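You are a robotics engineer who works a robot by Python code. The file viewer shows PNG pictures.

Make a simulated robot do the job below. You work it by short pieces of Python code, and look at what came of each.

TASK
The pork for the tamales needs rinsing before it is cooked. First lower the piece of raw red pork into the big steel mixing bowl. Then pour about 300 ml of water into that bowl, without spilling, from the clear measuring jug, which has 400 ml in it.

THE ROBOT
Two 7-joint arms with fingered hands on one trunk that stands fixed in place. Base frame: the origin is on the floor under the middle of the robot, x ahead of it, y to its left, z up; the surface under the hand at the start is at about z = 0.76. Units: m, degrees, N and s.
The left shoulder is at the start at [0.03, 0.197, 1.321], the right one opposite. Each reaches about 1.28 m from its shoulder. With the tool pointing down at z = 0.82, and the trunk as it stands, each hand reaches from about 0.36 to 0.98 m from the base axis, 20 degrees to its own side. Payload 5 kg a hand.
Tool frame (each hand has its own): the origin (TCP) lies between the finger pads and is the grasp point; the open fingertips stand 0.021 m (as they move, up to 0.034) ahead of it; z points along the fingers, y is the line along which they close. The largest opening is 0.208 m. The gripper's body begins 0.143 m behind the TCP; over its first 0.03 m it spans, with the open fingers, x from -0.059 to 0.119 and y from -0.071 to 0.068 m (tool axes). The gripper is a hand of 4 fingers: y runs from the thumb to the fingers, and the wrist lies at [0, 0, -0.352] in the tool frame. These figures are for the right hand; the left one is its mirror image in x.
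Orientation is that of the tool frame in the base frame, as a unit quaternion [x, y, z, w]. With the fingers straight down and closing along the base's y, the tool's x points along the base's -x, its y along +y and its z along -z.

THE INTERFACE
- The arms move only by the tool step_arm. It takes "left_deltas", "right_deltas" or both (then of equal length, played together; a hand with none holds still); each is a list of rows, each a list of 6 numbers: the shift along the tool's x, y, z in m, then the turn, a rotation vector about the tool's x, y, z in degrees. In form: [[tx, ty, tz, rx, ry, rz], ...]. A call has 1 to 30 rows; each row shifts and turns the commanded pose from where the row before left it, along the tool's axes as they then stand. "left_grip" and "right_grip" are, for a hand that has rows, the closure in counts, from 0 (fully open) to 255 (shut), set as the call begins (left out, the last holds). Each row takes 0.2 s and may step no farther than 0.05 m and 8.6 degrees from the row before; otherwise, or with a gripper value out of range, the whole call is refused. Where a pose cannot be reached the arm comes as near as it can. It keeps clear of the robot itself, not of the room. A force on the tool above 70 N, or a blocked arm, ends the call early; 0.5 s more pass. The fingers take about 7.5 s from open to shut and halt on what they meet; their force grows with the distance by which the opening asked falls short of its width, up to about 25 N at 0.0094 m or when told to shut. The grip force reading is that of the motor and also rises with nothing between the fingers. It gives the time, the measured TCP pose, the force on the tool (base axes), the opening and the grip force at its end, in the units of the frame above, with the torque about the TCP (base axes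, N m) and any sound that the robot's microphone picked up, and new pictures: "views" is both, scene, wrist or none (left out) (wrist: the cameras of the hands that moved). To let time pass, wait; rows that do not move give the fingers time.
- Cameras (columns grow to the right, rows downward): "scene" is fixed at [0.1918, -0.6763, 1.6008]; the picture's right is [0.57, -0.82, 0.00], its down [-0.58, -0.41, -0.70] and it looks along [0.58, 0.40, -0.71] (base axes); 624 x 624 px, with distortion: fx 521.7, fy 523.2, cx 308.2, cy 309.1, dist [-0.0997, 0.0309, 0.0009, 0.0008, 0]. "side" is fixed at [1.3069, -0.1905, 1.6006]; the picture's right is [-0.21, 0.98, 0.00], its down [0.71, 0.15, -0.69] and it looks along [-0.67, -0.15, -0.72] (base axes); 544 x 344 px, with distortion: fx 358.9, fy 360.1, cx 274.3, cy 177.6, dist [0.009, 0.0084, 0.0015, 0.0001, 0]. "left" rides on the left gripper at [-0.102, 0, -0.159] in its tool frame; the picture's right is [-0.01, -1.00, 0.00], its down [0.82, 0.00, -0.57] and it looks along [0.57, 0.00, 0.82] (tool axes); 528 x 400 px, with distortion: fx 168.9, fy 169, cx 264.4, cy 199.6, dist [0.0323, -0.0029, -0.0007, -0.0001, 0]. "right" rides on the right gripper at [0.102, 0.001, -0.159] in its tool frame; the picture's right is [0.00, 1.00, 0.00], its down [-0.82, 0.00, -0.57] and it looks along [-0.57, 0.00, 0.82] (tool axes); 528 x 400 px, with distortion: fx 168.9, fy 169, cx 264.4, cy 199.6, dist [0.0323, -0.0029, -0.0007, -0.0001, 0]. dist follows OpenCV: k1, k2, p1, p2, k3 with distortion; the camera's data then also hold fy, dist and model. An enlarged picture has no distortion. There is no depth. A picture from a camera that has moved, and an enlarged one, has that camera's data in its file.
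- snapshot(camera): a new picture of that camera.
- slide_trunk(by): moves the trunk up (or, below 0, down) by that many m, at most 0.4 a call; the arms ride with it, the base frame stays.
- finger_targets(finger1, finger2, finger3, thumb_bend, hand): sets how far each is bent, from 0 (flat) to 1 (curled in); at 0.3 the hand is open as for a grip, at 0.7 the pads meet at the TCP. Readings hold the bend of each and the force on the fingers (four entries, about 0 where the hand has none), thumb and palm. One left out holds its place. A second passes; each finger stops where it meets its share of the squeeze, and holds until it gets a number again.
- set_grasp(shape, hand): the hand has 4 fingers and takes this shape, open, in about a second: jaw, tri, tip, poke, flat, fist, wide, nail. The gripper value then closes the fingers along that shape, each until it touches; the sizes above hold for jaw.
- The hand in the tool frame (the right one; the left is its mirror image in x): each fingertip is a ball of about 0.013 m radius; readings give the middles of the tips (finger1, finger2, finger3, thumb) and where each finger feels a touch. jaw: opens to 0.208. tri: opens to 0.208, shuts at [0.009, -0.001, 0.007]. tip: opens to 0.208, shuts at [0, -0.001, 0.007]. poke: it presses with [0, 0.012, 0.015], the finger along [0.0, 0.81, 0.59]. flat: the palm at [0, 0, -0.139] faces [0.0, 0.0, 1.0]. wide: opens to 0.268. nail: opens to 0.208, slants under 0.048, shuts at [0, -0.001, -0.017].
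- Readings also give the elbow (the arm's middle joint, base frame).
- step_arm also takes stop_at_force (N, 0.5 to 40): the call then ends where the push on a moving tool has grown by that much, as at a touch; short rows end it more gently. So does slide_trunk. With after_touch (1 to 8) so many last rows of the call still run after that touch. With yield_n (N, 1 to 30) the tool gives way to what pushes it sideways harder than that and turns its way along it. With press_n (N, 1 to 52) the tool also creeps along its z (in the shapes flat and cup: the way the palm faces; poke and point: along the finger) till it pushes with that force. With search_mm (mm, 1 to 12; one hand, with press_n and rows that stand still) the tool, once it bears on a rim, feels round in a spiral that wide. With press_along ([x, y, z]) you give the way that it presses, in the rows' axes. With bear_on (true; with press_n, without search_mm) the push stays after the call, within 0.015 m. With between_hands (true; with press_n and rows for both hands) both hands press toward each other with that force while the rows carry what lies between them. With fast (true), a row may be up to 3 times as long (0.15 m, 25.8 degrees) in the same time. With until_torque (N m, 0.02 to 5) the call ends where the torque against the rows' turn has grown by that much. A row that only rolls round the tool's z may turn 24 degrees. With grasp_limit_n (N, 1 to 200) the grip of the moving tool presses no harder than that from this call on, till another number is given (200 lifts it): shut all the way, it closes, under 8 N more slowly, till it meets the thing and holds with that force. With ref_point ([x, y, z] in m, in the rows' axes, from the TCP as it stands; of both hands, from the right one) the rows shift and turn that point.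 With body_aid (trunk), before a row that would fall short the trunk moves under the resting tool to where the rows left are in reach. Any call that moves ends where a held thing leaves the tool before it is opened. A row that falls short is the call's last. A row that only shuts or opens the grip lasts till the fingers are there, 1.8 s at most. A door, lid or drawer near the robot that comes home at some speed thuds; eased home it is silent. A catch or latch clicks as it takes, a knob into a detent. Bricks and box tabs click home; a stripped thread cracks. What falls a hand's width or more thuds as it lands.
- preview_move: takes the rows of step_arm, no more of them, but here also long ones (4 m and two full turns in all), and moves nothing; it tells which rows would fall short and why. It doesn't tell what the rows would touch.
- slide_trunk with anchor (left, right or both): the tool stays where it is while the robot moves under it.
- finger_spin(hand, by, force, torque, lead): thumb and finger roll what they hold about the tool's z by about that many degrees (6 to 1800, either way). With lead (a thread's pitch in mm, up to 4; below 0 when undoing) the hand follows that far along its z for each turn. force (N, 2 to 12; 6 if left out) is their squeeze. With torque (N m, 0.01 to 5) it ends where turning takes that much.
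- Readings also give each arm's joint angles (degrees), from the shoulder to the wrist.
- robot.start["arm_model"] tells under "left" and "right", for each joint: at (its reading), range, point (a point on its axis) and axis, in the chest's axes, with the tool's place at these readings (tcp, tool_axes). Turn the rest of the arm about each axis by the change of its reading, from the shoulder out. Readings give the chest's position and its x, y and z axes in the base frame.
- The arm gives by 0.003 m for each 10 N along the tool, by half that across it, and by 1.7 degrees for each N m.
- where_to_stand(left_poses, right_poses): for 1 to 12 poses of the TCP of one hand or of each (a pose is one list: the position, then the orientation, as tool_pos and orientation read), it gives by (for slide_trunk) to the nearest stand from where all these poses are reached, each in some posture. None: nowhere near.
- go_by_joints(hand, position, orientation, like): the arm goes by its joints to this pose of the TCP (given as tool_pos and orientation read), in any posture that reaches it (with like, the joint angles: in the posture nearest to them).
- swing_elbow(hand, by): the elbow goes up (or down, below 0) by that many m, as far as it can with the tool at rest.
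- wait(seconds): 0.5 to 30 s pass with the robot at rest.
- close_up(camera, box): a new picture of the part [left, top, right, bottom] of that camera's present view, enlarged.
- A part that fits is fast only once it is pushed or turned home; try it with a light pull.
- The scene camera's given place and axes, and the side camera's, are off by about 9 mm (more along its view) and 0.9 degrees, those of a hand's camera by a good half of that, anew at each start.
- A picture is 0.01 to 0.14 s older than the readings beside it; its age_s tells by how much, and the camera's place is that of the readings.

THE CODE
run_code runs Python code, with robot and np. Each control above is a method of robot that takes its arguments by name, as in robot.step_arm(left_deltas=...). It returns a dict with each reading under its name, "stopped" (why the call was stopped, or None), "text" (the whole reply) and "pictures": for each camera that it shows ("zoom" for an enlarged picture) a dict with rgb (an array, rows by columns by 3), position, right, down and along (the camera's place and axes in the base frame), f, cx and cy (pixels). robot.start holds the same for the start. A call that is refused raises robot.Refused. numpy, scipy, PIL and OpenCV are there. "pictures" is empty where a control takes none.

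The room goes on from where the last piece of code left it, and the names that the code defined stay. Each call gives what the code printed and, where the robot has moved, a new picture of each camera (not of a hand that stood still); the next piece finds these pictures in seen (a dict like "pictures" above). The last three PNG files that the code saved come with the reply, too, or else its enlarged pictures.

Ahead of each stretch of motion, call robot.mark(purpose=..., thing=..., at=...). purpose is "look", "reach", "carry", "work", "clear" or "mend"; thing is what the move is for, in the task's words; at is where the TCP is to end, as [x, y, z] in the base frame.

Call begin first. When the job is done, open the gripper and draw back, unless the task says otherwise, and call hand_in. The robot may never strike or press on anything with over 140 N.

Request:
begin()

```text
The code runs in /workdir/runs/start0.
t: 0.0
left_tool_pos: [0.6525, -0.0306, 1.1505]
left_orientation: [0.0, 1.0, 0.0, -0.001]
left_contact_force: [-0.2, 0.6, -0.4]
left_wrist_torque: [0.0, -0.01, -0.01]
left_width: 0.2079
left_grasp_force: 0.0
left_shape: jaw
left_bend: [0.3, 0.3, 0.3, 0.3]
left_finger forces: [0.1, 0.1, 0.0, 0.0, 0.0, 0.0]
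left_fingertips: [[-0.0378, 0.1166, 0.008], [-0.0001, 0.1172, 0.0073], [0.0366, 0.1171, 0.0084], [0.0001, -0.1195, 0.0057]]
left_joint angles: [-43.0, 38.9, -26.8, 95.6, -2.7, 55.7, 112.1]
left_elbow: [0.2835, 0.1167, 1.7206]
right_tool_pos: [0.6013, -0.6666, 1.186]
right_orientation: [0.0, 1.0, 0.001, -0.001]
right_contact_force: [-0.8, 0.2, 1.0]
right_wrist_torque: [-0.02, 0.0, 0.0]
right_width: 0.2079
right_grasp_force: 0.0
right_shape: jaw
right_bend: [0.3, 0.3, 0.3, 0.3]
right_finger forces: [0.1, 0.1, 0.1, 0.1, 0.0, 0.0]
right_fingertips: [[0.0368, 0.1159, 0.0092], [-0.0001, 0.1157, 0.0086], [-0.0369, 0.1158, 0.009], [0.0003, -0.1195, 0.0057]]
right_joint angles: [30.2, 23.7, -3.4, 78.6, -16.6, 67.2, -118.2]
right_elbow: [0.2295, -0.4523, 1.6729]
trunk travel left (down, up): [-0.173, 0.317]
chest position: [0.0057, -0.0031, 1.3191]
chest axes: [[1.0, 0.0002, -0.0037], [-0.0002, 1.0, 0.0023], [0.0037, -0.0023, 1.0]]
at 0 s; pictures: scene, right, left, side
```

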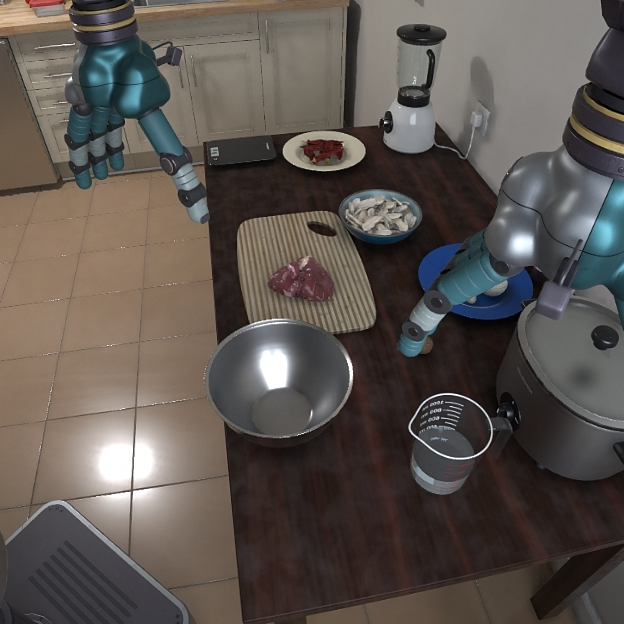

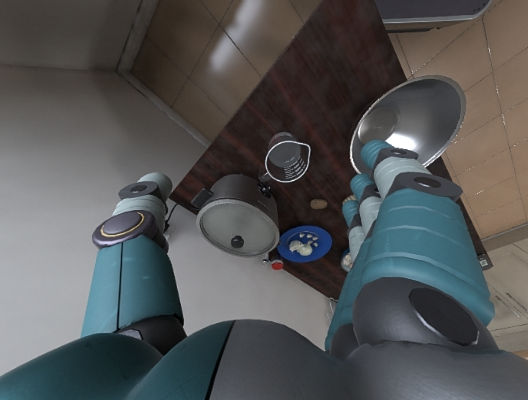

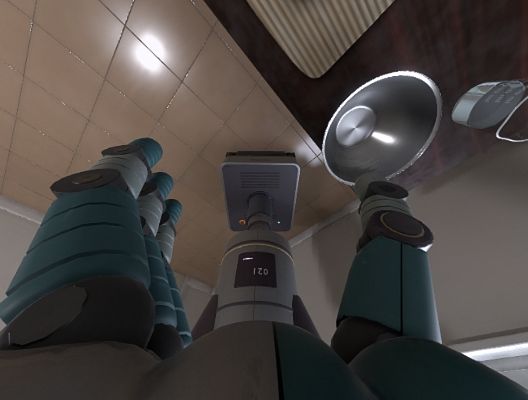

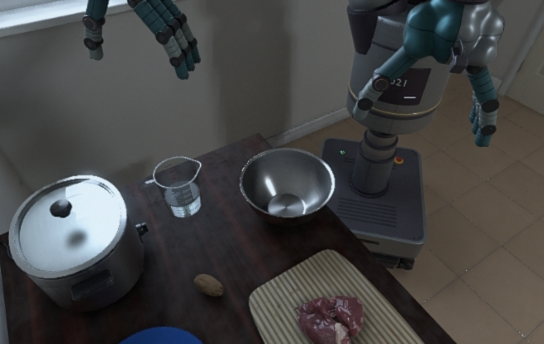

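```python
import json, pprint
s=robot.start
print(s.keys())
for k,v in s['pictures'].items():
    print(k,{a:(b if a!='rgb' else b.shape) for a,b in v.items()})
pprint.pprint(s['arm_model'])
from PIL import Image
Z={}
def zoom(name,cam,box):
    r=robot.close_up(camera=cam,box=box)
    p=r['pictures']['zoom']; Z[name]=p
    Image.fromarray(p['rgb']).save(name+'.png')
    print(name,{a:(b if a!='rgb' else b.shape) for a,b in p.items()})
    return p
zoom('sj','scene',[395,380,525,510]);zoom('dj','side',[130,140,220,230]);zoom('rj','right',[250,120,325,195])
```

```text
dict_keys(['stopped', 'text', 't', 'left_tool_pos', 'left_orientation', 'left_contact_force', 'left_wrist_torque', 'left_width', 'left_grasp_force', 'left_shape', 'left_bend', 'left_finger forces', 'left_fingertips', 'left_joint angles', 'left_elbow', 'right_tool_pos', 'right_orientation', 'right_contact_force', 'right_wrist_torque', 'right_width', 'right_grasp_force', 'right_shape', 'right_bend', 'right_finger forces', 'right_fingertips', 'right_joint angles', 'right_elbow', 'trunk travel left (down, up)', 'chest position', 'chest axes', 'pictures', 'arm_model'])
scene {'position': array([ 0.1918, -0.6763,  1.6008]), 'right': array([ 0.5722, -0.8201,  0.    ]), 'down': array([-0.5826, -0.4065, -0.7038]), 'along': array([ 0.5771,  0.4027, -0.7104]), 'f': 521.7, 'cx': 308.2, 'cy': 309.1, 'fy': 523.2, 'dist': array([-0.0997,  0.0309,  0.0009,  0.0008,  0.    ]), 'model': 'radial', 'age_s': 0.115, 'rgb': (624, 624, 3)}
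right {'position': array([ 0.5007, -0.6665,  1.345 ]), 'right': array([4.1e-03, 1.0e+00, 1.0e-04]), 'down': array([ 0.8214, -0.0034,  0.5704]), 'along': array([ 0.5704, -0.0023, -0.8214]), 'f': 168.9, 'cx': 264.4, 'cy': 199.6, 'fy': 169.0, 'dist': array([ 0.0323, -0.0029, -0.0007, -0.0001,  0.    ]), 'model': 'radial', 'age_s': 0.038, 'rgb': (400, 528, 3)}
left {'position': array([ 0.7537, -0.0283,  1.3093]), 'right': array([ 0.0054, -1.    ,  0.    ]), 'down': array([-0.8199, -0.0044,  0.5725]), 'along': array([-0.5725, -0.003 , -0.8199]), 'f': 168.9, 'cx': 264.4, 'cy': 199.6, 'fy': 169.0, 'dist': array([ 0.0323, -0.0029, -0.0007, -0.0001,  0.    ]), 'model': 'radial', 'age_s': 0.044, 'rgb': (400, 528, 3)}
side {'position': array([ 1.3069, -0.1905,  1.6006]), 'right': array([-0.2135,  0.977 ,  0.    ]), 'down': array([ 0.7068,  0.1544, -0.6903]), 'along': array([-0.6744, -0.1474, -0.7235]), 'f': 358.9, 'cx': 274.3, 'cy': 177.6, 'fy': 360.1, 'dist': array([0.009 , 0.0084, 0.0015, 0.0001, 0.    ]), 'model': 'radial', 'age_s': 0.125, 'rgb': (344, 544, 3)}
{'left': {'at': [-42.95, 38.92, -26.84, 95.56, -2.71, 55.74, 112.09],
          'axis': [[-0.0035, 0.345, 0.9386],
                   [0.6823, 0.687, -0.25],
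                   [-0.4566, 0.1333, -0.8797],
                   [0.351, 0.9355, -0.0404],
                   [-0.7695, 0.3128, 0.5569],
                   [0.3758, 0.9267, -0.0011],
                   [-0.0065, 0.0038, 1.0]],
          'point': [[0.0257, 0.1385, -0.1657],
                    [0.0251, 0.1999, 0.0014],
                    [0.0907, 0.1808, 0.1276],
                    [0.2788, 0.122, 0.4018],
                    [0.4105, 0.0708, 0.3588],
                    [0.6416, -0.0232, 0.1916],
                    [0.642, -0.0234, 0.1216]],
          'range': [[-129.0, 129.0],
                    [-84.0, 118.0],
                    [-147.0, 147.0],
                    [2.0, 147.0],
                    [-164.0, 164.0],
                    [-115.0, 115.0],
                    [-172.0, 172.0]],
          'slides': [False, False, False, False, False, False, False],
          'tcp': [0.6439, -0.0245, -0.1605],
          'tool_axes': [[-1.0, -0.0003, -0.0065],
                        [-0.0002, 1.0, -0.0038],
                        [0.0065, -0.0038, -1.0]]},
 'right': {'at': [30.25, 23.7, -3.4, 78.55, -16.6, 67.22, -118.22],
           'axis': [[0.0035, 0.3408, -0.9402],
                    [0.5026, 0.8122, 0.2962],
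                    [0.3443, -0.5024, 0.7931],
                    [0.5488, 0.7931, 0.2641],
                    [0.8149, -0.4372, -0.3805],
                    [0.4727, 0.8812, -0.0002],
                    [0.0063, -0.0036, -1.0]],
           'point': [[0.0257, -0.1332, -0.1651],
                     [0.0251, -0.1939, 0.0023],
                     [0.0745, -0.266, 0.1161],
                     [0.2227, -0.449, 0.3581],
                     [0.3459, -0.5291, 0.3425],
                     [0.5906, -0.6604, 0.2282],
                     [0.591, -0.6606, 0.1582]],
           'range': [[-129.0, 129.0],
                     [-84.0, 118.0],
                     [-147.0, 147.0],
                     [2.0, 147.0],
                     [-164.0, 164.0],
                     [-115.0, 115.0],
                     [-172.0, 172.0]],
           'slides': [False, False, False, False, False, False, False],
           'tcp': [0.5928, -0.6616, -0.1239],
           'tool_axes': [[-1.0, -0.0002, -0.0063],
                         [-0.0002, 1.0, -0.0036],
                         [0.0063, -0.0036, -1.0]]}}
sj {'position': array([ 0.1918, -0.6763,  1.6008]), 'right': array([ 0.5722, -0.8201,  0.    ]), 'down': array([-0.5826, -0.4065, -0.7038]), 'along': array([ 0.5771,  0.4027, -0.7104]), 'f': 2393.1, 'cx': -399.6, 'cy': -323.6, 'age_s': 0.115, 'rgb': (624, 624, 3)}
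dj {'position': array([ 1.3069, -0.1905,  1.6006]), 'right': array([-0.2135,  0.977 ,  0.    ]), 'down': array([ 0.7068,  0.1544, -0.6903]), 'along': array([-0.6744, -0.1474, -0.7235]), 'f': 1383.8, 'cx': 654.2, 'cy': 144.4, 'age_s': 0.125, 'rgb': (346, 544, 3)}
rj {'position': array([ 0.5007, -0.6665,  1.345 ]), 'right': array([4.1e-03, 1.0e+00, 1.0e-04]), 'down': array([ 0.8214, -0.0034,  0.5704]), 'along': array([ 0.5704, -0.0023, -0.8214]), 'f': 906.2, 'cx': 140.5, 'cy': 423.5, 'age_s': 0.038, 'rgb': (399, 528, 3)}
at 0 s; pictures: sj.png, dj.png, rj.png
```

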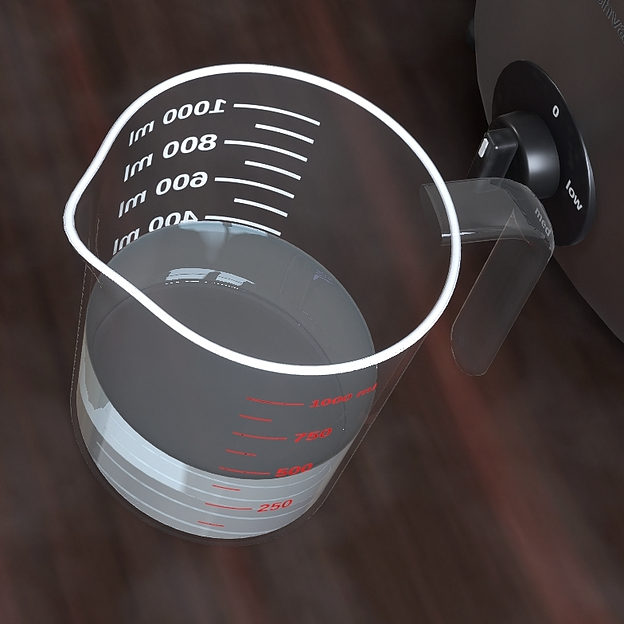

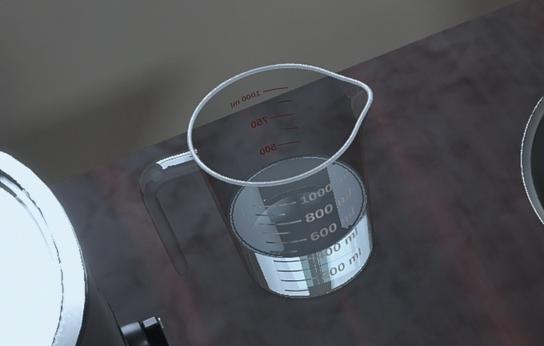

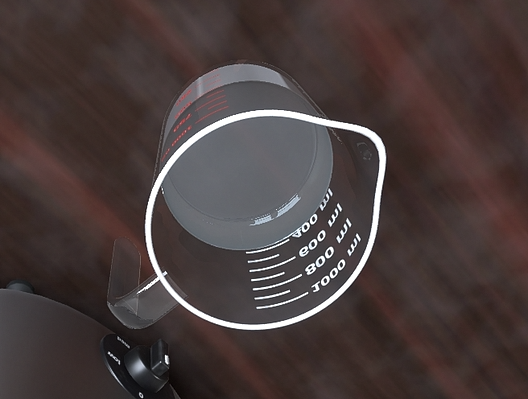

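```python
zoom('sp','scene',[250,230,350,330]);zoom('dp','side',[280,275,390,344]);zoom('sb','scene',[195,300,365,470])
```

```text
sp {'position': array([ 0.1918, -0.6763,  1.6008]), 'right': array([ 0.5722, -0.8201,  0.    ]), 'down': array([-0.5826, -0.4065, -0.7038]), 'along': array([ 0.5771,  0.4027, -0.7104]), 'f': 3242.9, 'cx': 363.2, 'cy': 493.3, 'age_s': 0.115, 'rgb': (624, 624, 3)}
dp {'position': array([ 1.3069, -0.1905,  1.6006]), 'right': array([-0.2135,  0.977 ,  0.    ]), 'down': array([ 0.7068,  0.1544, -0.6903]), 'along': array([-0.6744, -0.1474, -0.7235]), 'f': 1779.9, 'cx': -28.3, 'cy': -476.5, 'age_s': 0.125, 'rgb': (346, 544, 3)}
sb {'position': array([ 0.1918, -0.6763,  1.6008]), 'right': array([ 0.5722, -0.8201,  0.    ]), 'down': array([-0.5826, -0.4065, -0.7038]), 'along': array([ 0.5771,  0.4027, -0.7104]), 'f': 1891.4, 'cx': 416.1, 'cy': 33.7, 'age_s': 0.115, 'rgb': (624, 624, 3)}
at 0 s; pictures: sp.png, dp.png, sb.png
```

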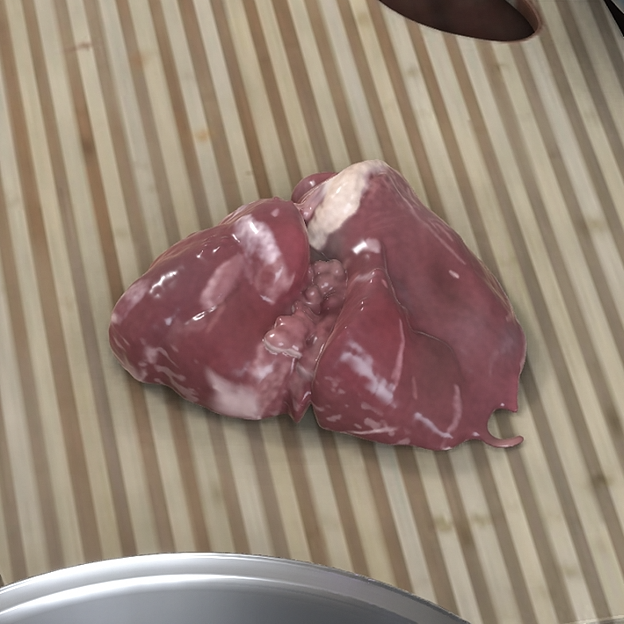

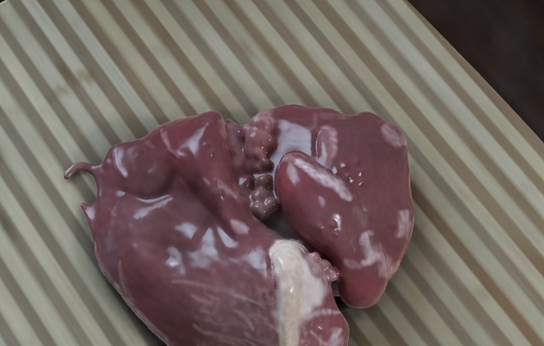

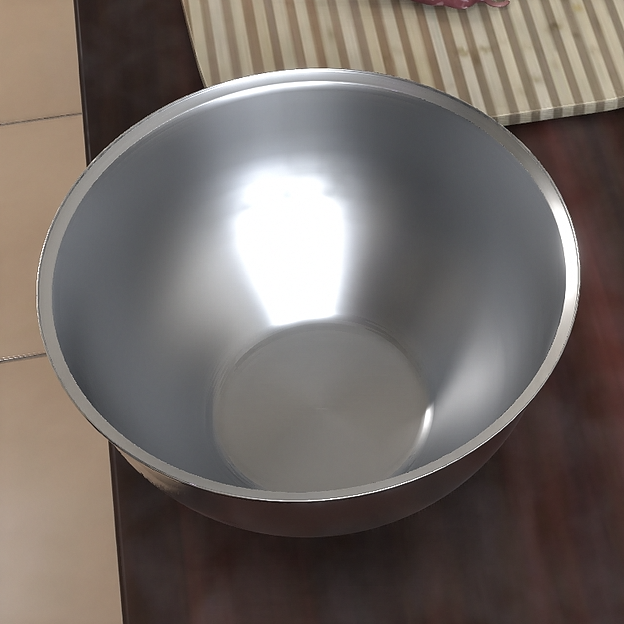

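```python
zoom('db','side',[225,140,350,230]);zoom('rb','right',[335,65,480,185]);zoom('lb','left',[310,55,455,195])
```

```text
db {'position': array([ 1.3069, -0.1905,  1.6006]), 'right': array([-0.2135,  0.977 ,  0.    ]), 'down': array([ 0.7068,  0.1544, -0.6903]), 'along': array([-0.6744, -0.1474, -0.7235]), 'f': 1383.8, 'cx': 221.0, 'cy': 144.4, 'age_s': 0.125, 'rgb': (346, 544, 3)}
rb {'position': array([ 0.5007, -0.6665,  1.345 ]), 'right': array([4.1e-03, 1.0e+00, 1.0e-04]), 'down': array([ 0.8214, -0.0034,  0.5704]), 'along': array([ 0.5704, -0.0023, -0.8214]), 'f': 574.1, 'cx': -205.0, 'cy': 446.2, 'age_s': 0.038, 'rgb': (399, 528, 3)}
lb {'position': array([ 0.7537, -0.0283,  1.3093]), 'right': array([ 0.0054, -1.    ,  0.    ]), 'down': array([-0.8199, -0.0044,  0.5725]), 'along': array([-0.5725, -0.003 , -0.8199]), 'f': 493.0, 'cx': -70.1, 'cy': 411.7, 'age_s': 0.044, 'rgb': (399, 528, 3)}
at 0 s; pictures: db.png, rb.png, lb.png
```

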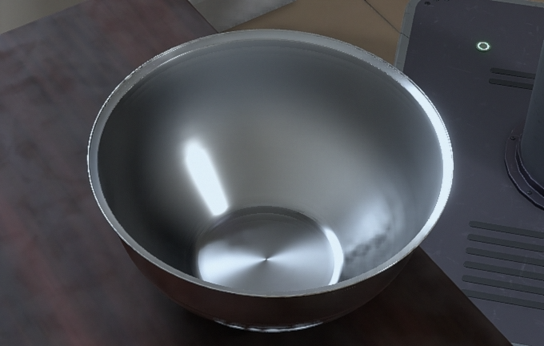

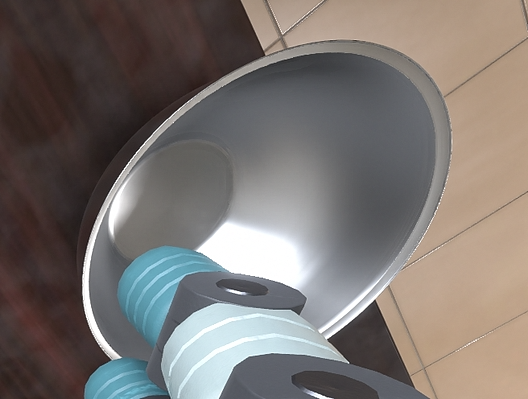

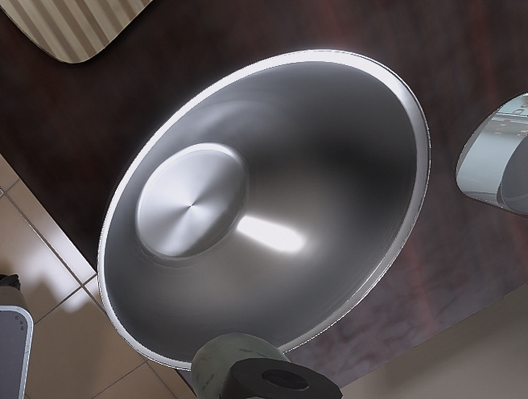

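```python
import cv2
from scipy.spatial.transform import Rotation as Rot
from scipy.optimize import least_squares
S0=robot.start['pictures']
def Rm(p): return np.array([p['right'],p['down'],p['along']])
def ray(p,u,v):
    f=p['f'];fy=p.get('fy',f)
    if p.get('dist') is not None:
        K=np.array([[f,0,p['cx']],[0,fy,p['cy']],[0,0,1]])
        x,y=cv2.undistortPoints(np.array([[[u,v]]],float),K,np.array(p['dist']))[0,0]
    else: x,y=(u-p['cx'])/f,(v-p['cy'])/fy
    d=Rm(p).T@np.array([x,y,1.]); return np.array(p['position']),d/np.linalg.norm(d)
def proj(p,X):
    X=np.atleast_2d(X).astype(float); c=(X-p['position'])@Rm(p).T
    f=p['f'];fy=p.get('fy',f)
    K=np.array([[f,0,p['cx']],[0,fy,p['cy']],[0,0,1]])
    d=np.array(p['dist']) if p.get('dist') is not None else np.zeros(5)
    return cv2.projectPoints(c,np.zeros(3),np.zeros(3),K,d)[0][:,0]
def onz(p,u,v,z):
    o,d=ray(p,u,v); return o+d*(z-o[2])/d[2]
def tri(obs):
    A=np.zeros((3,3));b=np.zeros(3);rs=[]
    for p,u,v in obs:
        o,d=ray(p,u,v);M=np.eye(3)-np.outer(d,d);A+=M;b+=M@o;rs.append((o,M))
    X=np.linalg.solve(A,b)
    return X,[round(float(np.linalg.norm(M@(X-o))),4) for o,M in rs]
np.set_printoptions(precision=4,suppress=True)
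print('bowl bottom',tri([(Z['sb'],321,409),(Z['db'],266,259),(Z['lb'],191,205),(Z['rb'],171,200)]))
print('spout',tri([(Z['sj'],68,225),(Z['dj'],369,90),(Z['rj'],377,139)]))
print('tail',tri([(Z['sp'],521,439),(Z['dp'],67,176)]))
print('pork spot',tri([(Z['sp'],275,213),(Z['dp'],321,201)]))
print('pork spot2',tri([(Z['sp'],366,246),(Z['dp'],240,227)]))
print('handle tip',tri([(Z['sj'],470,372),(Z['dj'],182,273),(Z['rj'],124,241)]))
rim={'sb':[(37,300),(45,245),(87,167),(150,115),(205,88),(320,68),(420,85),(500,123),(560,195),(580,270),(560,350),(520,417),(440,472),(300,502),(200,488),(110,440),(55,370)],
'db':[(87,165),(100,110),(150,60),(210,36),(270,29),(350,44),(400,70),(440,115),(454,165),(445,210),(415,248),(350,284),(270,297),(200,284),(130,245),(100,210)],
'rb':[(340,40),(400,50),(440,90),(452,140),(440,210),(390,283),(335,335),(265,55),(200,93),(130,163),(90,245),(82,295),(95,342)],
'lb':[(325,49),(380,62),(420,105),(431,155),(415,225),(370,290),(300,347),(170,368),(120,345),(97,275),(110,205),(160,130),(250,68)]}
for k,pts in rim.items():
    for z in (0.86,0.88,0.90):
        P=np.array([onz(Z[k],u,v,z) for u,v in pts])[:,:2]
        r=least_squares(lambda q:np.linalg.norm(P-q[:2],axis=1)-q[2],[.5,-.3,.1])
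        print(k,z,r.x,np.abs(r.fun).max())
```

```text
bowl bottom (array([ 0.6281, -0.3061,  0.7482]), [0.0055, 0.0035, 0.0068, 0.0065])
spout (array([ 0.641 , -0.5518,  0.8955]), [0.0037, 0.002, 0.002])
tail (array([ 0.9374, -0.2257,  0.7528]), [0.002, 0.002])
pork spot (array([ 0.945 , -0.1082,  0.801 ]), [0.0014, 0.0014])
pork spot2 (array([ 0.9596, -0.1414,  0.7901]), [0.0004, 0.0004])
handle tip (array([ 0.7463, -0.6822,  0.7754]), [0.0063, 0.003, 0.0037])
sb 0.86 [ 0.6331 -0.3045  0.1328] 0.0019090748979694594
sb 0.88 [ 0.6212 -0.3146  0.1292] 0.0018575338835043476
sb 0.9 [ 0.6093 -0.3246  0.1256] 0.0018059927887532218
db 0.86 [ 0.615  -0.3046  0.1344] 0.0007767631820936038
db 0.88 [ 0.6337 -0.3015  0.1308] 0.0007557863408693966
db 0.9 [ 0.6524 -0.2984  0.1272] 0.0007348098118090396
rb 0.86 [ 0.6346 -0.2874  0.137 ] 0.0018327427525918483
rb 0.88 [ 0.6291 -0.3031  0.1313] 0.001757165731673449
rb 0.9 [ 0.6236 -0.3187  0.1257] 0.0016815887109290495
lb 0.86 [ 0.6279 -0.3178  0.1377] 0.003546987186842987
lb 0.88 [ 0.6335 -0.305   0.1315] 0.0033890979670954113
lb 0.9 [ 0.6391 -0.2921  0.1254] 0.0032312083030838212
at 0 s; pictures: none, as the robot has not moved
```

```python
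def pose(r,h): return np.array(r[h+'_tool_pos']),Rot.from_quat(r[h+'_orientation'])
def tips(r,h):
    p,R=pose(r,h); return p+R.apply(np.array(r[h+'_fingertips']))
def mark(name,p,P,rad=0.013,out=None,col=(255,0,0)):
    im=np.ascontiguousarray(p['rgb'].copy())
    for X in np.atleast_2d(P):
        u,v=proj(p,X)[0]; d=(X-p['position'])@p['along']
        if d>0 and abs(u)<5000 and abs(v)<5000:
            cv2.circle(im,(int(round(u)),int(round(v))),max(1,int(round(p['f']*rad/d))),col,1)
            print(name,round(u,1),round(v,1),round(p['f']*rad/d,1))
    Image.fromarray(im).save((out or name)+'.png')
zoom('sl','scene',[55,115,225,235]);zoom('sr','scene',[380,280,480,380]);zoom('dr','side',[70,0,220,95])
mark('sl',Z['sl'],tips(s,'left'));mark('sr',Z['sr'],tips(s,'right'));mark('dr',Z['dr'],tips(s,'right'))
```

```text
sl {'position': array([ 0.1918, -0.6763,  1.6008]), 'right': array([ 0.5722, -0.8201,  0.    ]), 'down': array([-0.5826, -0.4065, -0.7038]), 'along': array([ 0.5771,  0.4027, -0.7104]), 'f': 1814.9, 'cx': 914.9, 'cy': 791.0, 'age_s': 0.115, 'rgb': (624, 624, 3)}
sr {'position': array([ 0.1918, -0.6763,  1.6008]), 'right': array([ 0.5722, -0.8201,  0.    ]), 'down': array([-0.5826, -0.4065, -0.7038]), 'along': array([ 0.5771,  0.4027, -0.7104]), 'f': 3196.2, 'cx': -440.6, 'cy': 182.9, 'age_s': 0.115, 'rgb': (624, 624, 3)}
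dr {'position': array([ 1.3069, -0.1905,  1.6006]), 'right': array([-0.2135,  0.977 ,  0.    ]), 'down': array([ 0.7068,  0.1544, -0.6903]), 'along': array([-0.6744, -0.1474, -0.7235]), 'f': 1307.7, 'cx': 741.5, 'cy': 644.7, 'age_s': 0.125, 'rgb': (346, 544, 3)}
sl 244.5 243.4 25.6
sl 183.5 272.7 26.3
sl 123.1 306.4 26.9
sl 534.6 425.8 29.4
sr 181.1 352.2 73.3
sr 274.9 227.6 70.7
sr 359.5 115.1 68.2
sr 1670.4 849.4 84.7
dr 447.5 206.8 19.8
dr 426.0 233.8 20.4
dr 403.9 263.9 21.0
dr 92.0 191.9 19.6
at 0 s; pictures: sl.png, sr.png, dr.png
```

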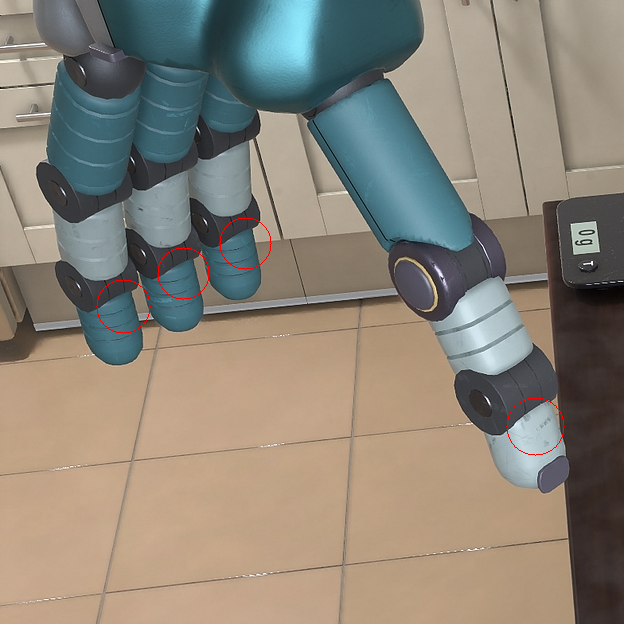

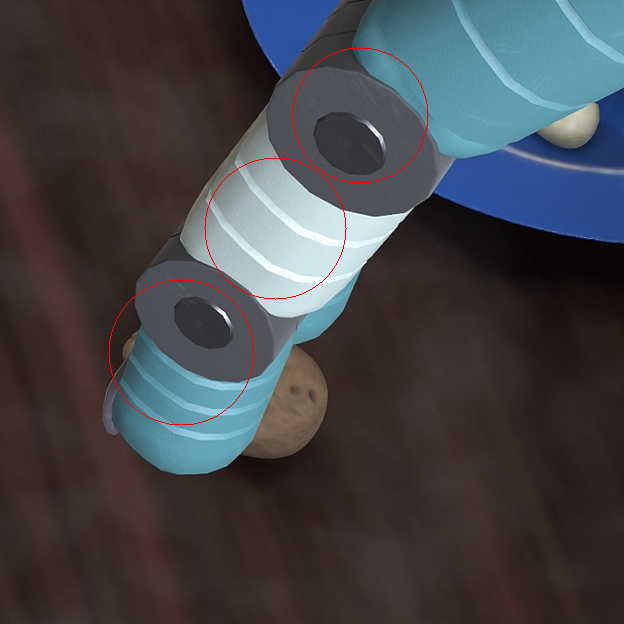

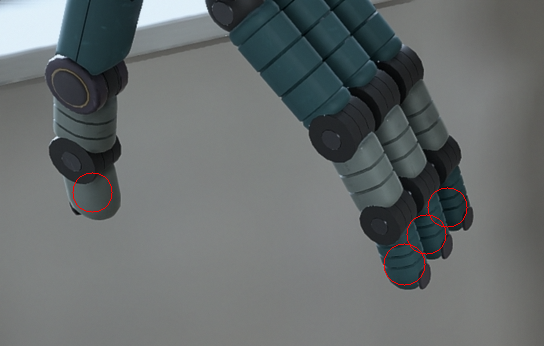

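```python
zoom('dl','side',[340,60,510,165]);mark('dl',Z['dl'],tips(s,'left'))
zoom('sc','scene',[225,195,405,375]);zoom('dc','side',[180,200,410,344])
```

```text
dl {'position': array([ 1.3069, -0.1905,  1.6006]), 'right': array([-0.2135,  0.977 ,  0.    ]), 'down': array([ 0.7068,  0.1544, -0.6903]), 'along': array([-0.6744, -0.1474, -0.7235]), 'f': 1156.7, 'cx': -211.6, 'cy': 381.8, 'age_s': 0.125, 'rgb': (346, 544, 3)}
dl 446.1 256.0 21.3
dl 437.5 217.4 20.6
dl 427.5 184.4 19.9
dl 59.3 167.6 19.7
sc {'position': array([ 0.1918, -0.6763,  1.6008]), 'right': array([ 0.5722, -0.8201,  0.    ]), 'down': array([-0.5826, -0.4065, -0.7038]), 'along': array([ 0.5771,  0.4027, -0.7104]), 'f': 1794.2, 'cx': 288.4, 'cy': 395.8, 'age_s': 0.115, 'rgb': (624, 624, 3)}
dc {'position': array([ 1.3069, -0.1905,  1.6006]), 'right': array([-0.2135,  0.977 ,  0.    ]), 'down': array([ 0.7068,  0.1544, -0.6903]), 'along': array([-0.6744, -0.1474, -0.7235]), 'f': 850.0, 'cx': 223.1, 'cy': -49.1, 'age_s': 0.125, 'rgb': (346, 544, 3)}
at 0 s; pictures: dl.png, sc.png, dc.png
```

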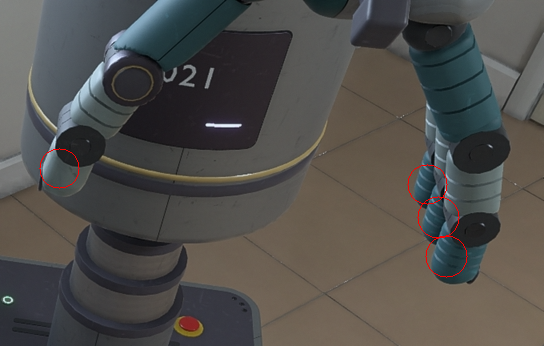

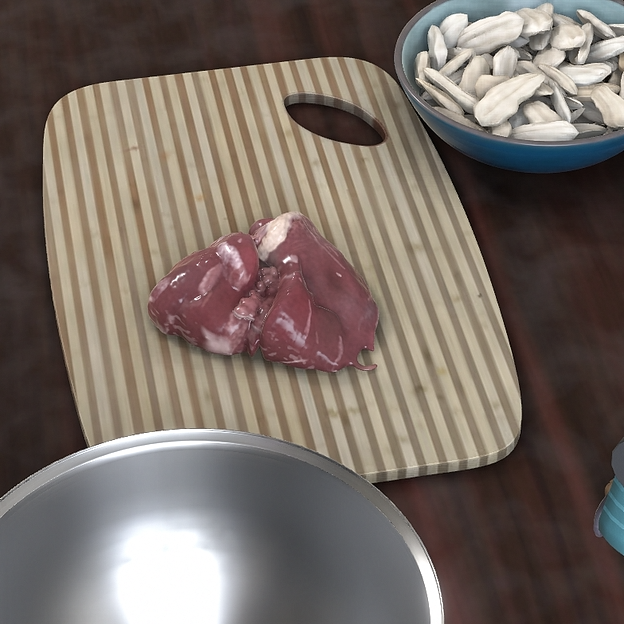

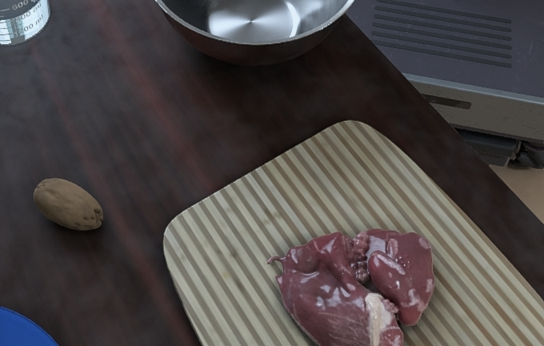

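```python
cam_of={'s':'scene','d':'side','r':'right','l':'left'}
TL=tips(s,'left');TR=tips(s,'right')
known=[('sl',TL[0],235,273),('sl',TL[1],176,305),('sl',TL[2],115,337),('sl',TL[3],526,454),('sr',TR[0],184,402),
('dr',TR[0],446,210),('dr',TR[1],425,238),('dr',TR[2],403,268),('dr',TR[3],96,196),('dl',TL[0],459,263),('dl',TL[3],66,177)]
free={'bb':[('sb',321,409),('db',266,259),('lb',191,205),('rb',171,200)],
'spout':[('sj',68,225),('dj',369,90),('rj',377,139)],
'tail':[('sp',521,439),('dp',67,176)],'p1':[('sp',275,213),('dp',321,201)],'p2':[('sp',366,246),('dp',240,227)],
'w1000a':[('sj',234,105),('rj',307,293)],'w1000b':[('sj',320,123),('rj',257,308)],
'r1000a':[('sj',247,398),('dj',288,88)],'r1000b':[('sj',303,404),('dj',263,91)]}
jr={'sj':[(150,94),(200,73),(245,68),(300,75),(350,98),(400,135),(440,190),(457,250),(445,305),(400,350),(320,371),(250,361),(190,335)],
'dj':[(191,140),(199,112),(230,82),(265,68),(295,65),(320,69),(198,161),(225,180),(260,185),(300,177),(330,159)],
'rj':[(148,220),(158,180),(190,141),(230,119),(273,113),(300,116),(160,275),(200,314),(255,328),(310,314),(350,280)]}
names=['scene','side','right','left']
def corr(p,q):
    p=dict(p);R=Rot.from_rotvec(q[3:])
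    p['position']=p['position']+q[:3]
    for a in('right','down','along'):p[a]=R.apply(p[a])
    return p
fk=list(free)
X0=np.concatenate([tri([(Z[k],u,v) for k,u,v in free[n]])[0] for n in fk])
def res(x):
    Q={n:x[6*i:6*i+6] for i,n in enumerate(names)}
    C={k:corr(Z[k],Q[cam_of[k[0]]]) for k in Z}
    r=[]
    for n in names:
        sc=1 if n in('scene','side') else .55
        r+=list(Q[n][:3]/(0.006*sc))+list(Q[n][3:]/(np.radians(.55)*sc))
    for k,X,u,v in known:
        o,d=ray(C[k],u,v); r+=list(np.cross(d,X-o)/0.0015)
    for i,n in enumerate(fk):
        X=x[32+3*i:35+3*i]
        for k,u,v in free[n]:
            o,d=ray(C[k],u,v); r+=list(np.cross(d,X-o)/0.001)
    for dct,c in((rim,x[24:28]),(jr,x[28:32])):
        for k,pts in dct.items():
            P=np.array([onz(C[k],u,v,c[2]) for u,v in pts])
            r+=list((np.linalg.norm(P[:,:2]-c[:2],axis=1)-c[3])/0.0012)
    return np.array(r)
x0=np.concatenate([np.zeros(24),[.628,-.305,.878,.131],[.68,-.61,.895,.06],X0])
sol=least_squares(res,x0,x_scale=0.01);x=sol.x
Q={n:x[6*i:6*i+6] for i,n in enumerate(names)}
for n in names:print(n,Q[n][:3],np.degrees(Q[n][3:]))
print('bowl',x[24:28],'jug',x[28:32]);print(dict(zip(fk,x[32:].reshape(-1,3))))
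print(np.sqrt(np.mean(sol.fun**2)),np.abs(sol.fun).max())
sd=np.sqrt(np.diag(np.linalg.inv(sol.jac.T@sol.jac)));print(sd[24:32])
C={k:corr(Z[k],Q[cam_of[k[0]]]) for k in Z}
C0={n:corr(S0[n],Q[n]) for n in names}
def ortho(p,z,x0,x1,y0,y1,res=0.001,grid=0.05):
    # picture up = +x, picture left = +y
    xs=np.arange(x1,x0,-res);ys=np.arange(y1,y0,-res)
    XX,YY=np.meshgrid(xs,ys,indexing='ij')
    uv=proj(p,np.c_[XX.ravel(),YY.ravel(),np.full(XX.size,z)]).astype(np.float32).reshape(*XX.shape,2)
    im=cv2.remap(p['rgb'],uv[...,0],uv[...,1],cv2.INTER_CUBIC)
    for g in np.arange(np.ceil(x0/grid)*grid,x1,grid):
        i=int(round((x1-g)/res));cv2.line(im,(0,i),(im.shape[1],i),(0,200,0),1);cv2.putText(im,'%.2f'%g,(0,i),0,.4,(255,255,0))
    for g in np.arange(np.ceil(y0/grid)*grid,y1,grid):
        i=int(round((y1-g)/res));cv2.line(im,(i,0),(i,im.shape[0]),(0,200,0),1);cv2.putText(im,'%.2f'%g,(i,10),0,.4,(255,255,0))
    return im
Image.fromarray(ortho(C0['scene'],0.75,0.2,1.4,-1.1,0.2,0.0015,0.1)).save('o1.png')
Image.fromarray(np.hstack([ortho(C[k],0.775,0.84,1.06,-0.26,-0.02,0.0005,0.02) for k in('sp','dp')])).save('o2.png')
```

```text
scene [0.0076 0.0041 0.0018] [ 0.6303  0.1338 -0.4932]
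side [-0.0097  0.0033 -0.0011] [-0.2453 -0.0831  0.4315]
right [ 0.0004  0.0023 -0.0013] [-0.072  -0.3707 -0.0975]
left [-0.0013 -0.0034 -0.0028] [-0.0536  0.413   0.007 ]
bowl [ 0.631  -0.3054  0.8838  0.1298] jug [ 0.6879 -0.6036  0.9031  0.0587]
{'bb': array([ 0.6297, -0.3062,  0.7597]), 'spout': array([ 0.643 , -0.5497,  0.9042]), 'tail': array([ 0.9366, -0.2266,  0.7698]), 'p1': array([ 0.9444, -0.1118,  0.8192]), 'p2': array([ 0.9586, -0.1441,  0.808 ]), 'w1000a': array([ 0.737 , -0.5716,  0.8809]), 'w1000b': array([ 0.7444, -0.6002,  0.8845]), 'r1000a': array([ 0.6326, -0.622 ,  0.881 ]), 'r1000b': array([ 0.6404, -0.6382,  0.8819])}
0.6414010761180914 3.1425461311271796
[0.0011 0.0007 0.0014 0.0003 0.0013 0.0011 0.0014 0.0003]
at 0 s; pictures: o1.png, o2.png
```

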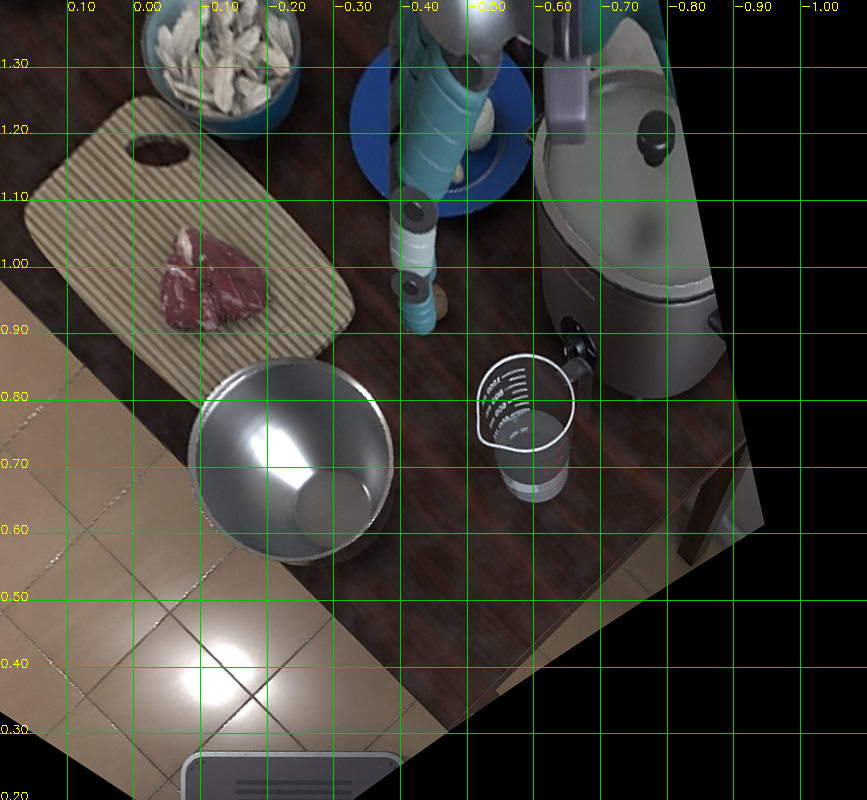

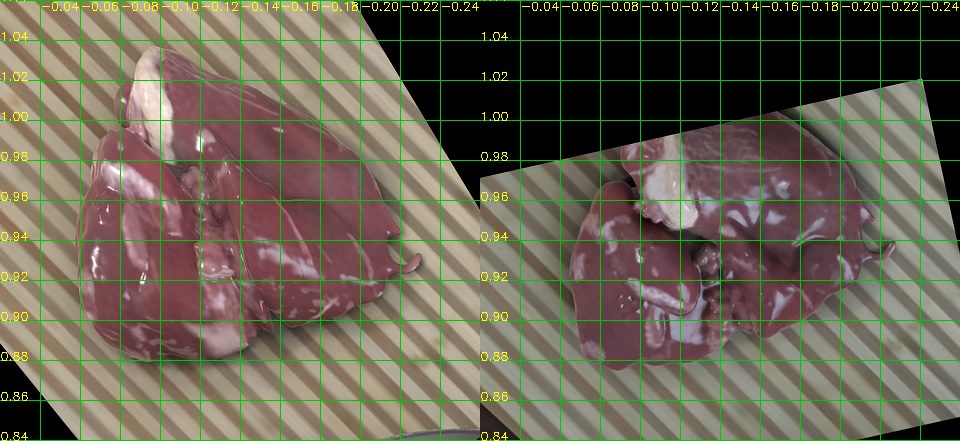

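```python
def onplane(p,u,v,P0,n):
    o,d=ray(p,u,v);n=np.array(n,float);return o+d*((P0-o)@n)/(d@n)
pL,RL=pose(s,'left');pR,RR=pose(s,'right')
def intool(k,u,v,p,R,xt):
    X=onplane(C[k],u,v,p+R.apply([xt,0,0]),R.apply([1,0,0]));return R.inv().apply(X-p)
for n,(u,v) in dict(mcp=(82,72),pip=(61,192),dip=(75,283)).items():print('L f3',n,intool('sl',u,v,pL,RL,0.054))
for n,(u,v) in dict(pip=(414,283),dip=(481,403)).items():print('L th',n,intool('sl',u,v,pL,RL,0.019))
for n,(u,v) in dict(mcp=(222,12),pip=(332,140),dip=(379,226)).items():print('R f3',n,intool('dr',u,v,pR,RR,-0.054))
for n,(u,v) in dict(pip=(69,87),dip=(71,161)).items():print('R th',n,intool('dr',u,v,pR,RR,-0.019))
print('handle tip',tri([(C['sj'],470,372),(C['dj'],182,273),(C['rj'],124,241)]))
jc=x[28:30].copy();sp=np.array([0.643,-0.5497]);sd_=(sp-jc)/np.linalg.norm(sp-jc);print('spout az',np.degrees(np.arctan2(sd_[1],sd_[0])),np.linalg.norm(sp-jc))
# jug water surface ring and bottom ring
def ring(k,pts):
    def f(q):
        P=np.array([onz(C[k],u,v,q[0]) for u,v in pts]);return np.linalg.norm(P[:,:2]-jc,axis=1)-q[1]
    r=least_squares(f,[.8,.05]);return r.x,np.abs(r.fun).max()
print('water',ring('sj',[(84,330),(100,268),(150,230),(205,221),(280,237),(340,283),(376,365),(95,375),(150,445),(240,479),(320,460)]))
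print('water',ring('dj',[(230,215),(240,187),(275,160),(310,155),(345,166),(363,195),(350,228),(290,256),(250,247)]))
print('water',ring('rj',[(163,185),(185,222),(245,248),(300,230),(333,165)]))
print('wbottom',ring('sj',[(78,410),(95,462),(150,518),(225,538),(290,522),(328,485)]))
print('wbottom',ring('dj',[(270,290),(300,298),(340,286),(365,262),(371,245)]))
print('bottom',ring('sj',[(70,420),(90,470),(150,527),(225,546),(290,531),(330,500)]))
for k,pts in {'sb':[(213,410),(240,355),(320,320),(400,348),(433,410),(415,465),(235,470)],'db':[(197,260),(220,222),(265,206),(315,220),(338,255)],'lb':[(136,215),(160,165),(210,143),(245,165),(242,215),(200,255),(160,258)]}.items():
    P=np.array([onz(C[k],u,v,0.76) for u,v in pts]);print(k,np.linalg.norm(P[:,:2]-x[24:26],axis=1))
zoom('sk','scene',[470,270,624,500]);zoom('dk','side',[0,150,220,320]);zoom('rk','right',[180,115,340,275])
for k in('sk','dk','rk'):C[k]=corr(Z[k],Q[cam_of[k[0]]])
```

```text
L f3 mcp [ 0.054   0.0382 -0.1465]
L f3 pip [ 0.054   0.0858 -0.0825]
L f3 dip [ 0.054   0.1019 -0.0339]
L th pip [ 0.019  -0.092  -0.0775]
L th dip [ 0.019  -0.1178 -0.0299]
R f3 mcp [-0.054   0.051  -0.1446]
R f3 pip [-0.054   0.0974 -0.0791]
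R f3 dip [-0.054   0.1145 -0.0287]
R th pip [-0.019  -0.0902 -0.0774]
R th dip [-0.019  -0.1094 -0.0289]
handle tip (array([ 0.747 , -0.6784,  0.7846]), [0.0015, 0.0003, 0.0013])
spout az 129.7812316851875 0.07013491985274006
water (array([0.8159, 0.0518]), np.float64(0.001162542073180027))
water (array([0.8165, 0.0499]), np.float64(0.0017068319017336311))
water (array([0.8209, 0.0494]), np.float64(0.0023346510733361567))
wbottom (array([0.764 , 0.0486]), np.float64(0.0010462416812446265))
wbottom (array([0.7613, 0.0461]), np.float64(0.000957701274417494))
bottom (array([0.7643, 0.0519]), np.float64(0.000724955935543746))
sb [0.057  0.0569 0.0576 0.0565 0.0588 0.06   0.0563]
db [0.0543 0.0534 0.0557 0.0566 0.0557]
lb [0.0549 0.0569 0.0583 0.0584 0.0589 0.0583 0.0573]
sk {'position': array([ 0.1918, -0.6763,  1.6008]), 'right': array([ 0.5722, -0.8201,  0.    ]), 'down': array([-0.5826, -0.4065, -0.7038]), 'along': array([ 0.5771,  0.4027, -0.7104]), 'f': 1360.5, 'cx': -258.5, 'cy': 105.7, 'age_s': 0.115, 'rgb': (624, 624, 3)}
dk {'position': array([ 1.3069, -0.1905,  1.6006]), 'right': array([-0.2135,  0.977 ,  0.    ]), 'down': array([ 0.7068,  0.1544, -0.6903]), 'along': array([-0.6744, -0.1474, -0.7235]), 'f': 734.2, 'cx': 573.9, 'cy': 56.3, 'age_s': 0.125, 'rgb': (346, 544, 3)}
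rk {'position': array([ 0.5007, -0.6665,  1.345 ]), 'right': array([0.0041, 1.    , 0.0001]), 'down': array([ 0.8214, -0.0034,  0.5704]), 'along': array([ 0.5704, -0.0023, -0.8214]), 'f': 424.7, 'cx': 274.7, 'cy': 210.6, 'age_s': 0.038, 'rgb': (399, 528, 3)}
at 0 s; pictures: sk.png, dk.png, rk.png
```

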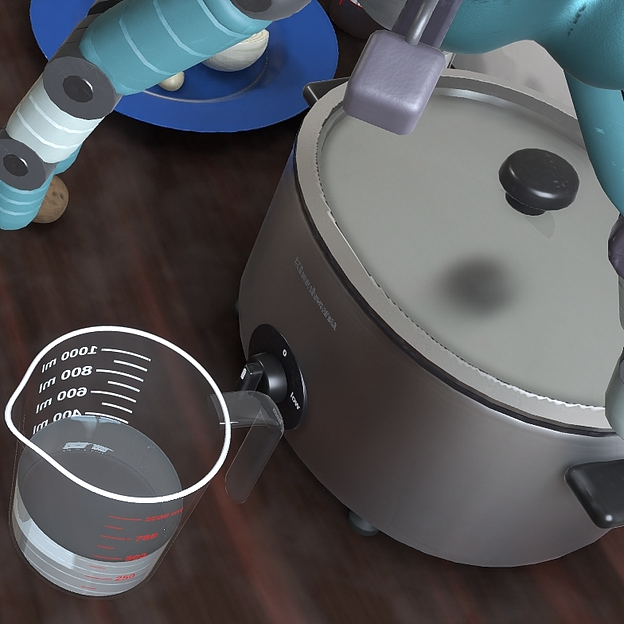

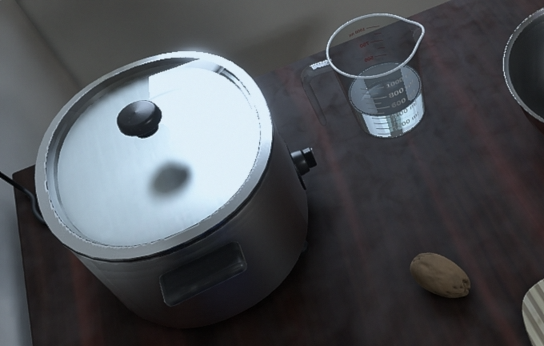

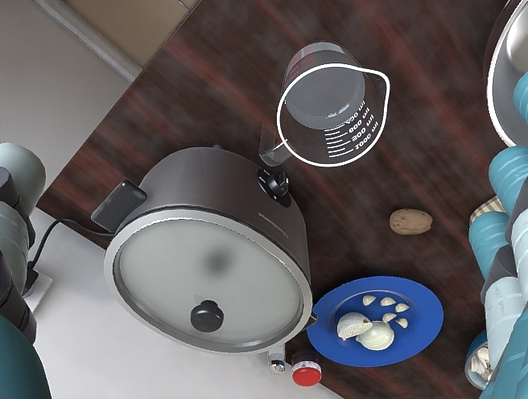

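```python
def Rdown(az):
    # tool z down, closing axis y at azimuth az (deg)
    a=np.radians(az);y=np.array([np.cos(a),np.sin(a),0]);z=np.array([0,0,-1.]);return Rot.from_matrix(np.c_[np.cross(y,z),y,z])
def uvec(az):return np.array([np.cos(np.radians(az)),np.sin(np.radians(az)),0])
def lean(az,deg):
    # rotation that tips the up direction toward azimuth az
    return Rot.from_rotvec(np.radians(deg)*np.cross([0,0,1],uvec(az)))
def rows_from(p0,R0,poses):
    out=[]
    for p,R in poses:
        out.append([float(v) for v in np.r_[R0.inv().apply(p-p0),np.degrees((R0.inv()*R).as_rotvec())]]);p0,R0=p,R
    return out
for t in (0,6,9,12,15):
    R=lean(160,t)*Rdown(40);p=np.array([.945,-.138,.805])
    r=robot.preview_move(left_deltas=rows_from(pL,RL,[(p+[0,0,.12],R),(p,R)]))
    print(t,r['text'])
    print('   ',robot.where_to_stand(left_poses=[list(p)+list(R.as_quat())])['text'])
for t in (0,3,6):
    R=lean(184,t)*Rdown(25);p=np.array([.945,-.138,.805])
    r=robot.preview_move(right_deltas=rows_from(pR,RR,[(p+[0,0,.12],R),(p,R)]))
    print('R',t,r['text'])
print('lid knob',tri([(C['sk'],540,172),(C['dk'],139,115),(C['rk'],207,318)]))
print('dial',tri([(C['sk'],246,375),(C['dk'],313,156),(C['rk'],284,180)]))
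for z in(0.96,0.98,1.0):
    Image.fromarray(np.hstack([ortho(C[k],z,0.6,1.2,-1.0,-0.5,0.0012,0.1) for k in('sk','dk','rk')])).save('k%d.png'%(z*100))
```

```text
0 left hand would fall short: row 1, 2 (row 1: the arm is stretched; short by 0.06 m and 8.0 degrees; no clear posture reaches the last pose from here; it does with the tool turned by [-3.0, -30.0, 0.0] degrees about the base axes; with body_aid the robot looks for a place from which the rows are in reach)
left fingertips at the last pose, as now bent (base frame): [[1.058, -0.089, 0.801], [1.034, -0.061, 0.801], [1.01, -0.033, 0.801], [0.853, -0.213, 0.802]]
    by: None
6 left hand would fall short: row 1, 2 (row 1: the arm is stretched; short by 0.015 m and 2.0 degrees; no clear posture reaches the last pose from here; it does with the tool turned by [-3.0, -30.0, 1.0] degrees about the base axes; with body_aid the robot looks for a place from which the rows are in reach)
left fingertips at the last pose, as now bent (base frame): [[1.058, -0.089, 0.81], [1.034, -0.061, 0.807], [1.011, -0.033, 0.804], [0.853, -0.214, 0.796]]
    by: None
9 left hand would fall short: row 2 (row 2: the arm is stretched; short by 0.03 m and 0.0 degrees; the last pose is in reach with the trunk moved by -0.05 m; with body_aid the robot looks for a place from which the rows are in reach)
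left fingertips at the last pose, as now bent (base frame): [[1.058, -0.089, 0.815], [1.034, -0.061, 0.81], [1.011, -0.033, 0.805], [0.854, -0.214, 0.793]]
    by: None
12 every row is in reach
left fingertips at the last pose, as now bent (base frame): [[1.057, -0.089, 0.82], [1.034, -0.061, 0.813], [1.011, -0.033, 0.806], [0.855, -0.214, 0.79]]
    by: None
15 every row is in reach
left fingertips at the last pose, as now bent (base frame): [[1.057, -0.089, 0.825], [1.034, -0.061, 0.816], [1.011, -0.033, 0.808], [0.856, -0.214, 0.787]]
    by: None
R 0 right hand would fall short: row 2 (row 2: the arm would meet the other arm; short by 0.03 m and 0.0 degrees; the last pose is in reach with the trunk moved by -0.05 m; with body_aid the robot looks for a place from which the rows are in reach)
right fingertips at the last pose, as now bent (base frame): [[1.034, -0.055, 0.798], [1.05, -0.089, 0.798], [1.065, -0.122, 0.798], [0.837, -0.188, 0.8]]
R 3 every row is in reach
right fingertips at the last pose, as now bent (base frame): [[1.034, -0.055, 0.803], [1.05, -0.089, 0.803], [1.066, -0.122, 0.804], [0.837, -0.188, 0.795]]
R 6 every row is in reach
right fingertips at the last pose, as now bent (base frame): [[1.035, -0.055, 0.808], [1.05, -0.089, 0.809], [1.066, -0.122, 0.811], [0.838, -0.188, 0.789]]
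lid knob (array([ 0.9169, -0.7519,  0.9905]), [0.0028, 0.0006, 0.0032])
dial (array([ 0.8193, -0.6516,  0.8154]), [0.0014, 0.0023, 0.0015])
at 0 s; pictures: scene, side, k96.png, k98.png, k100.png
```

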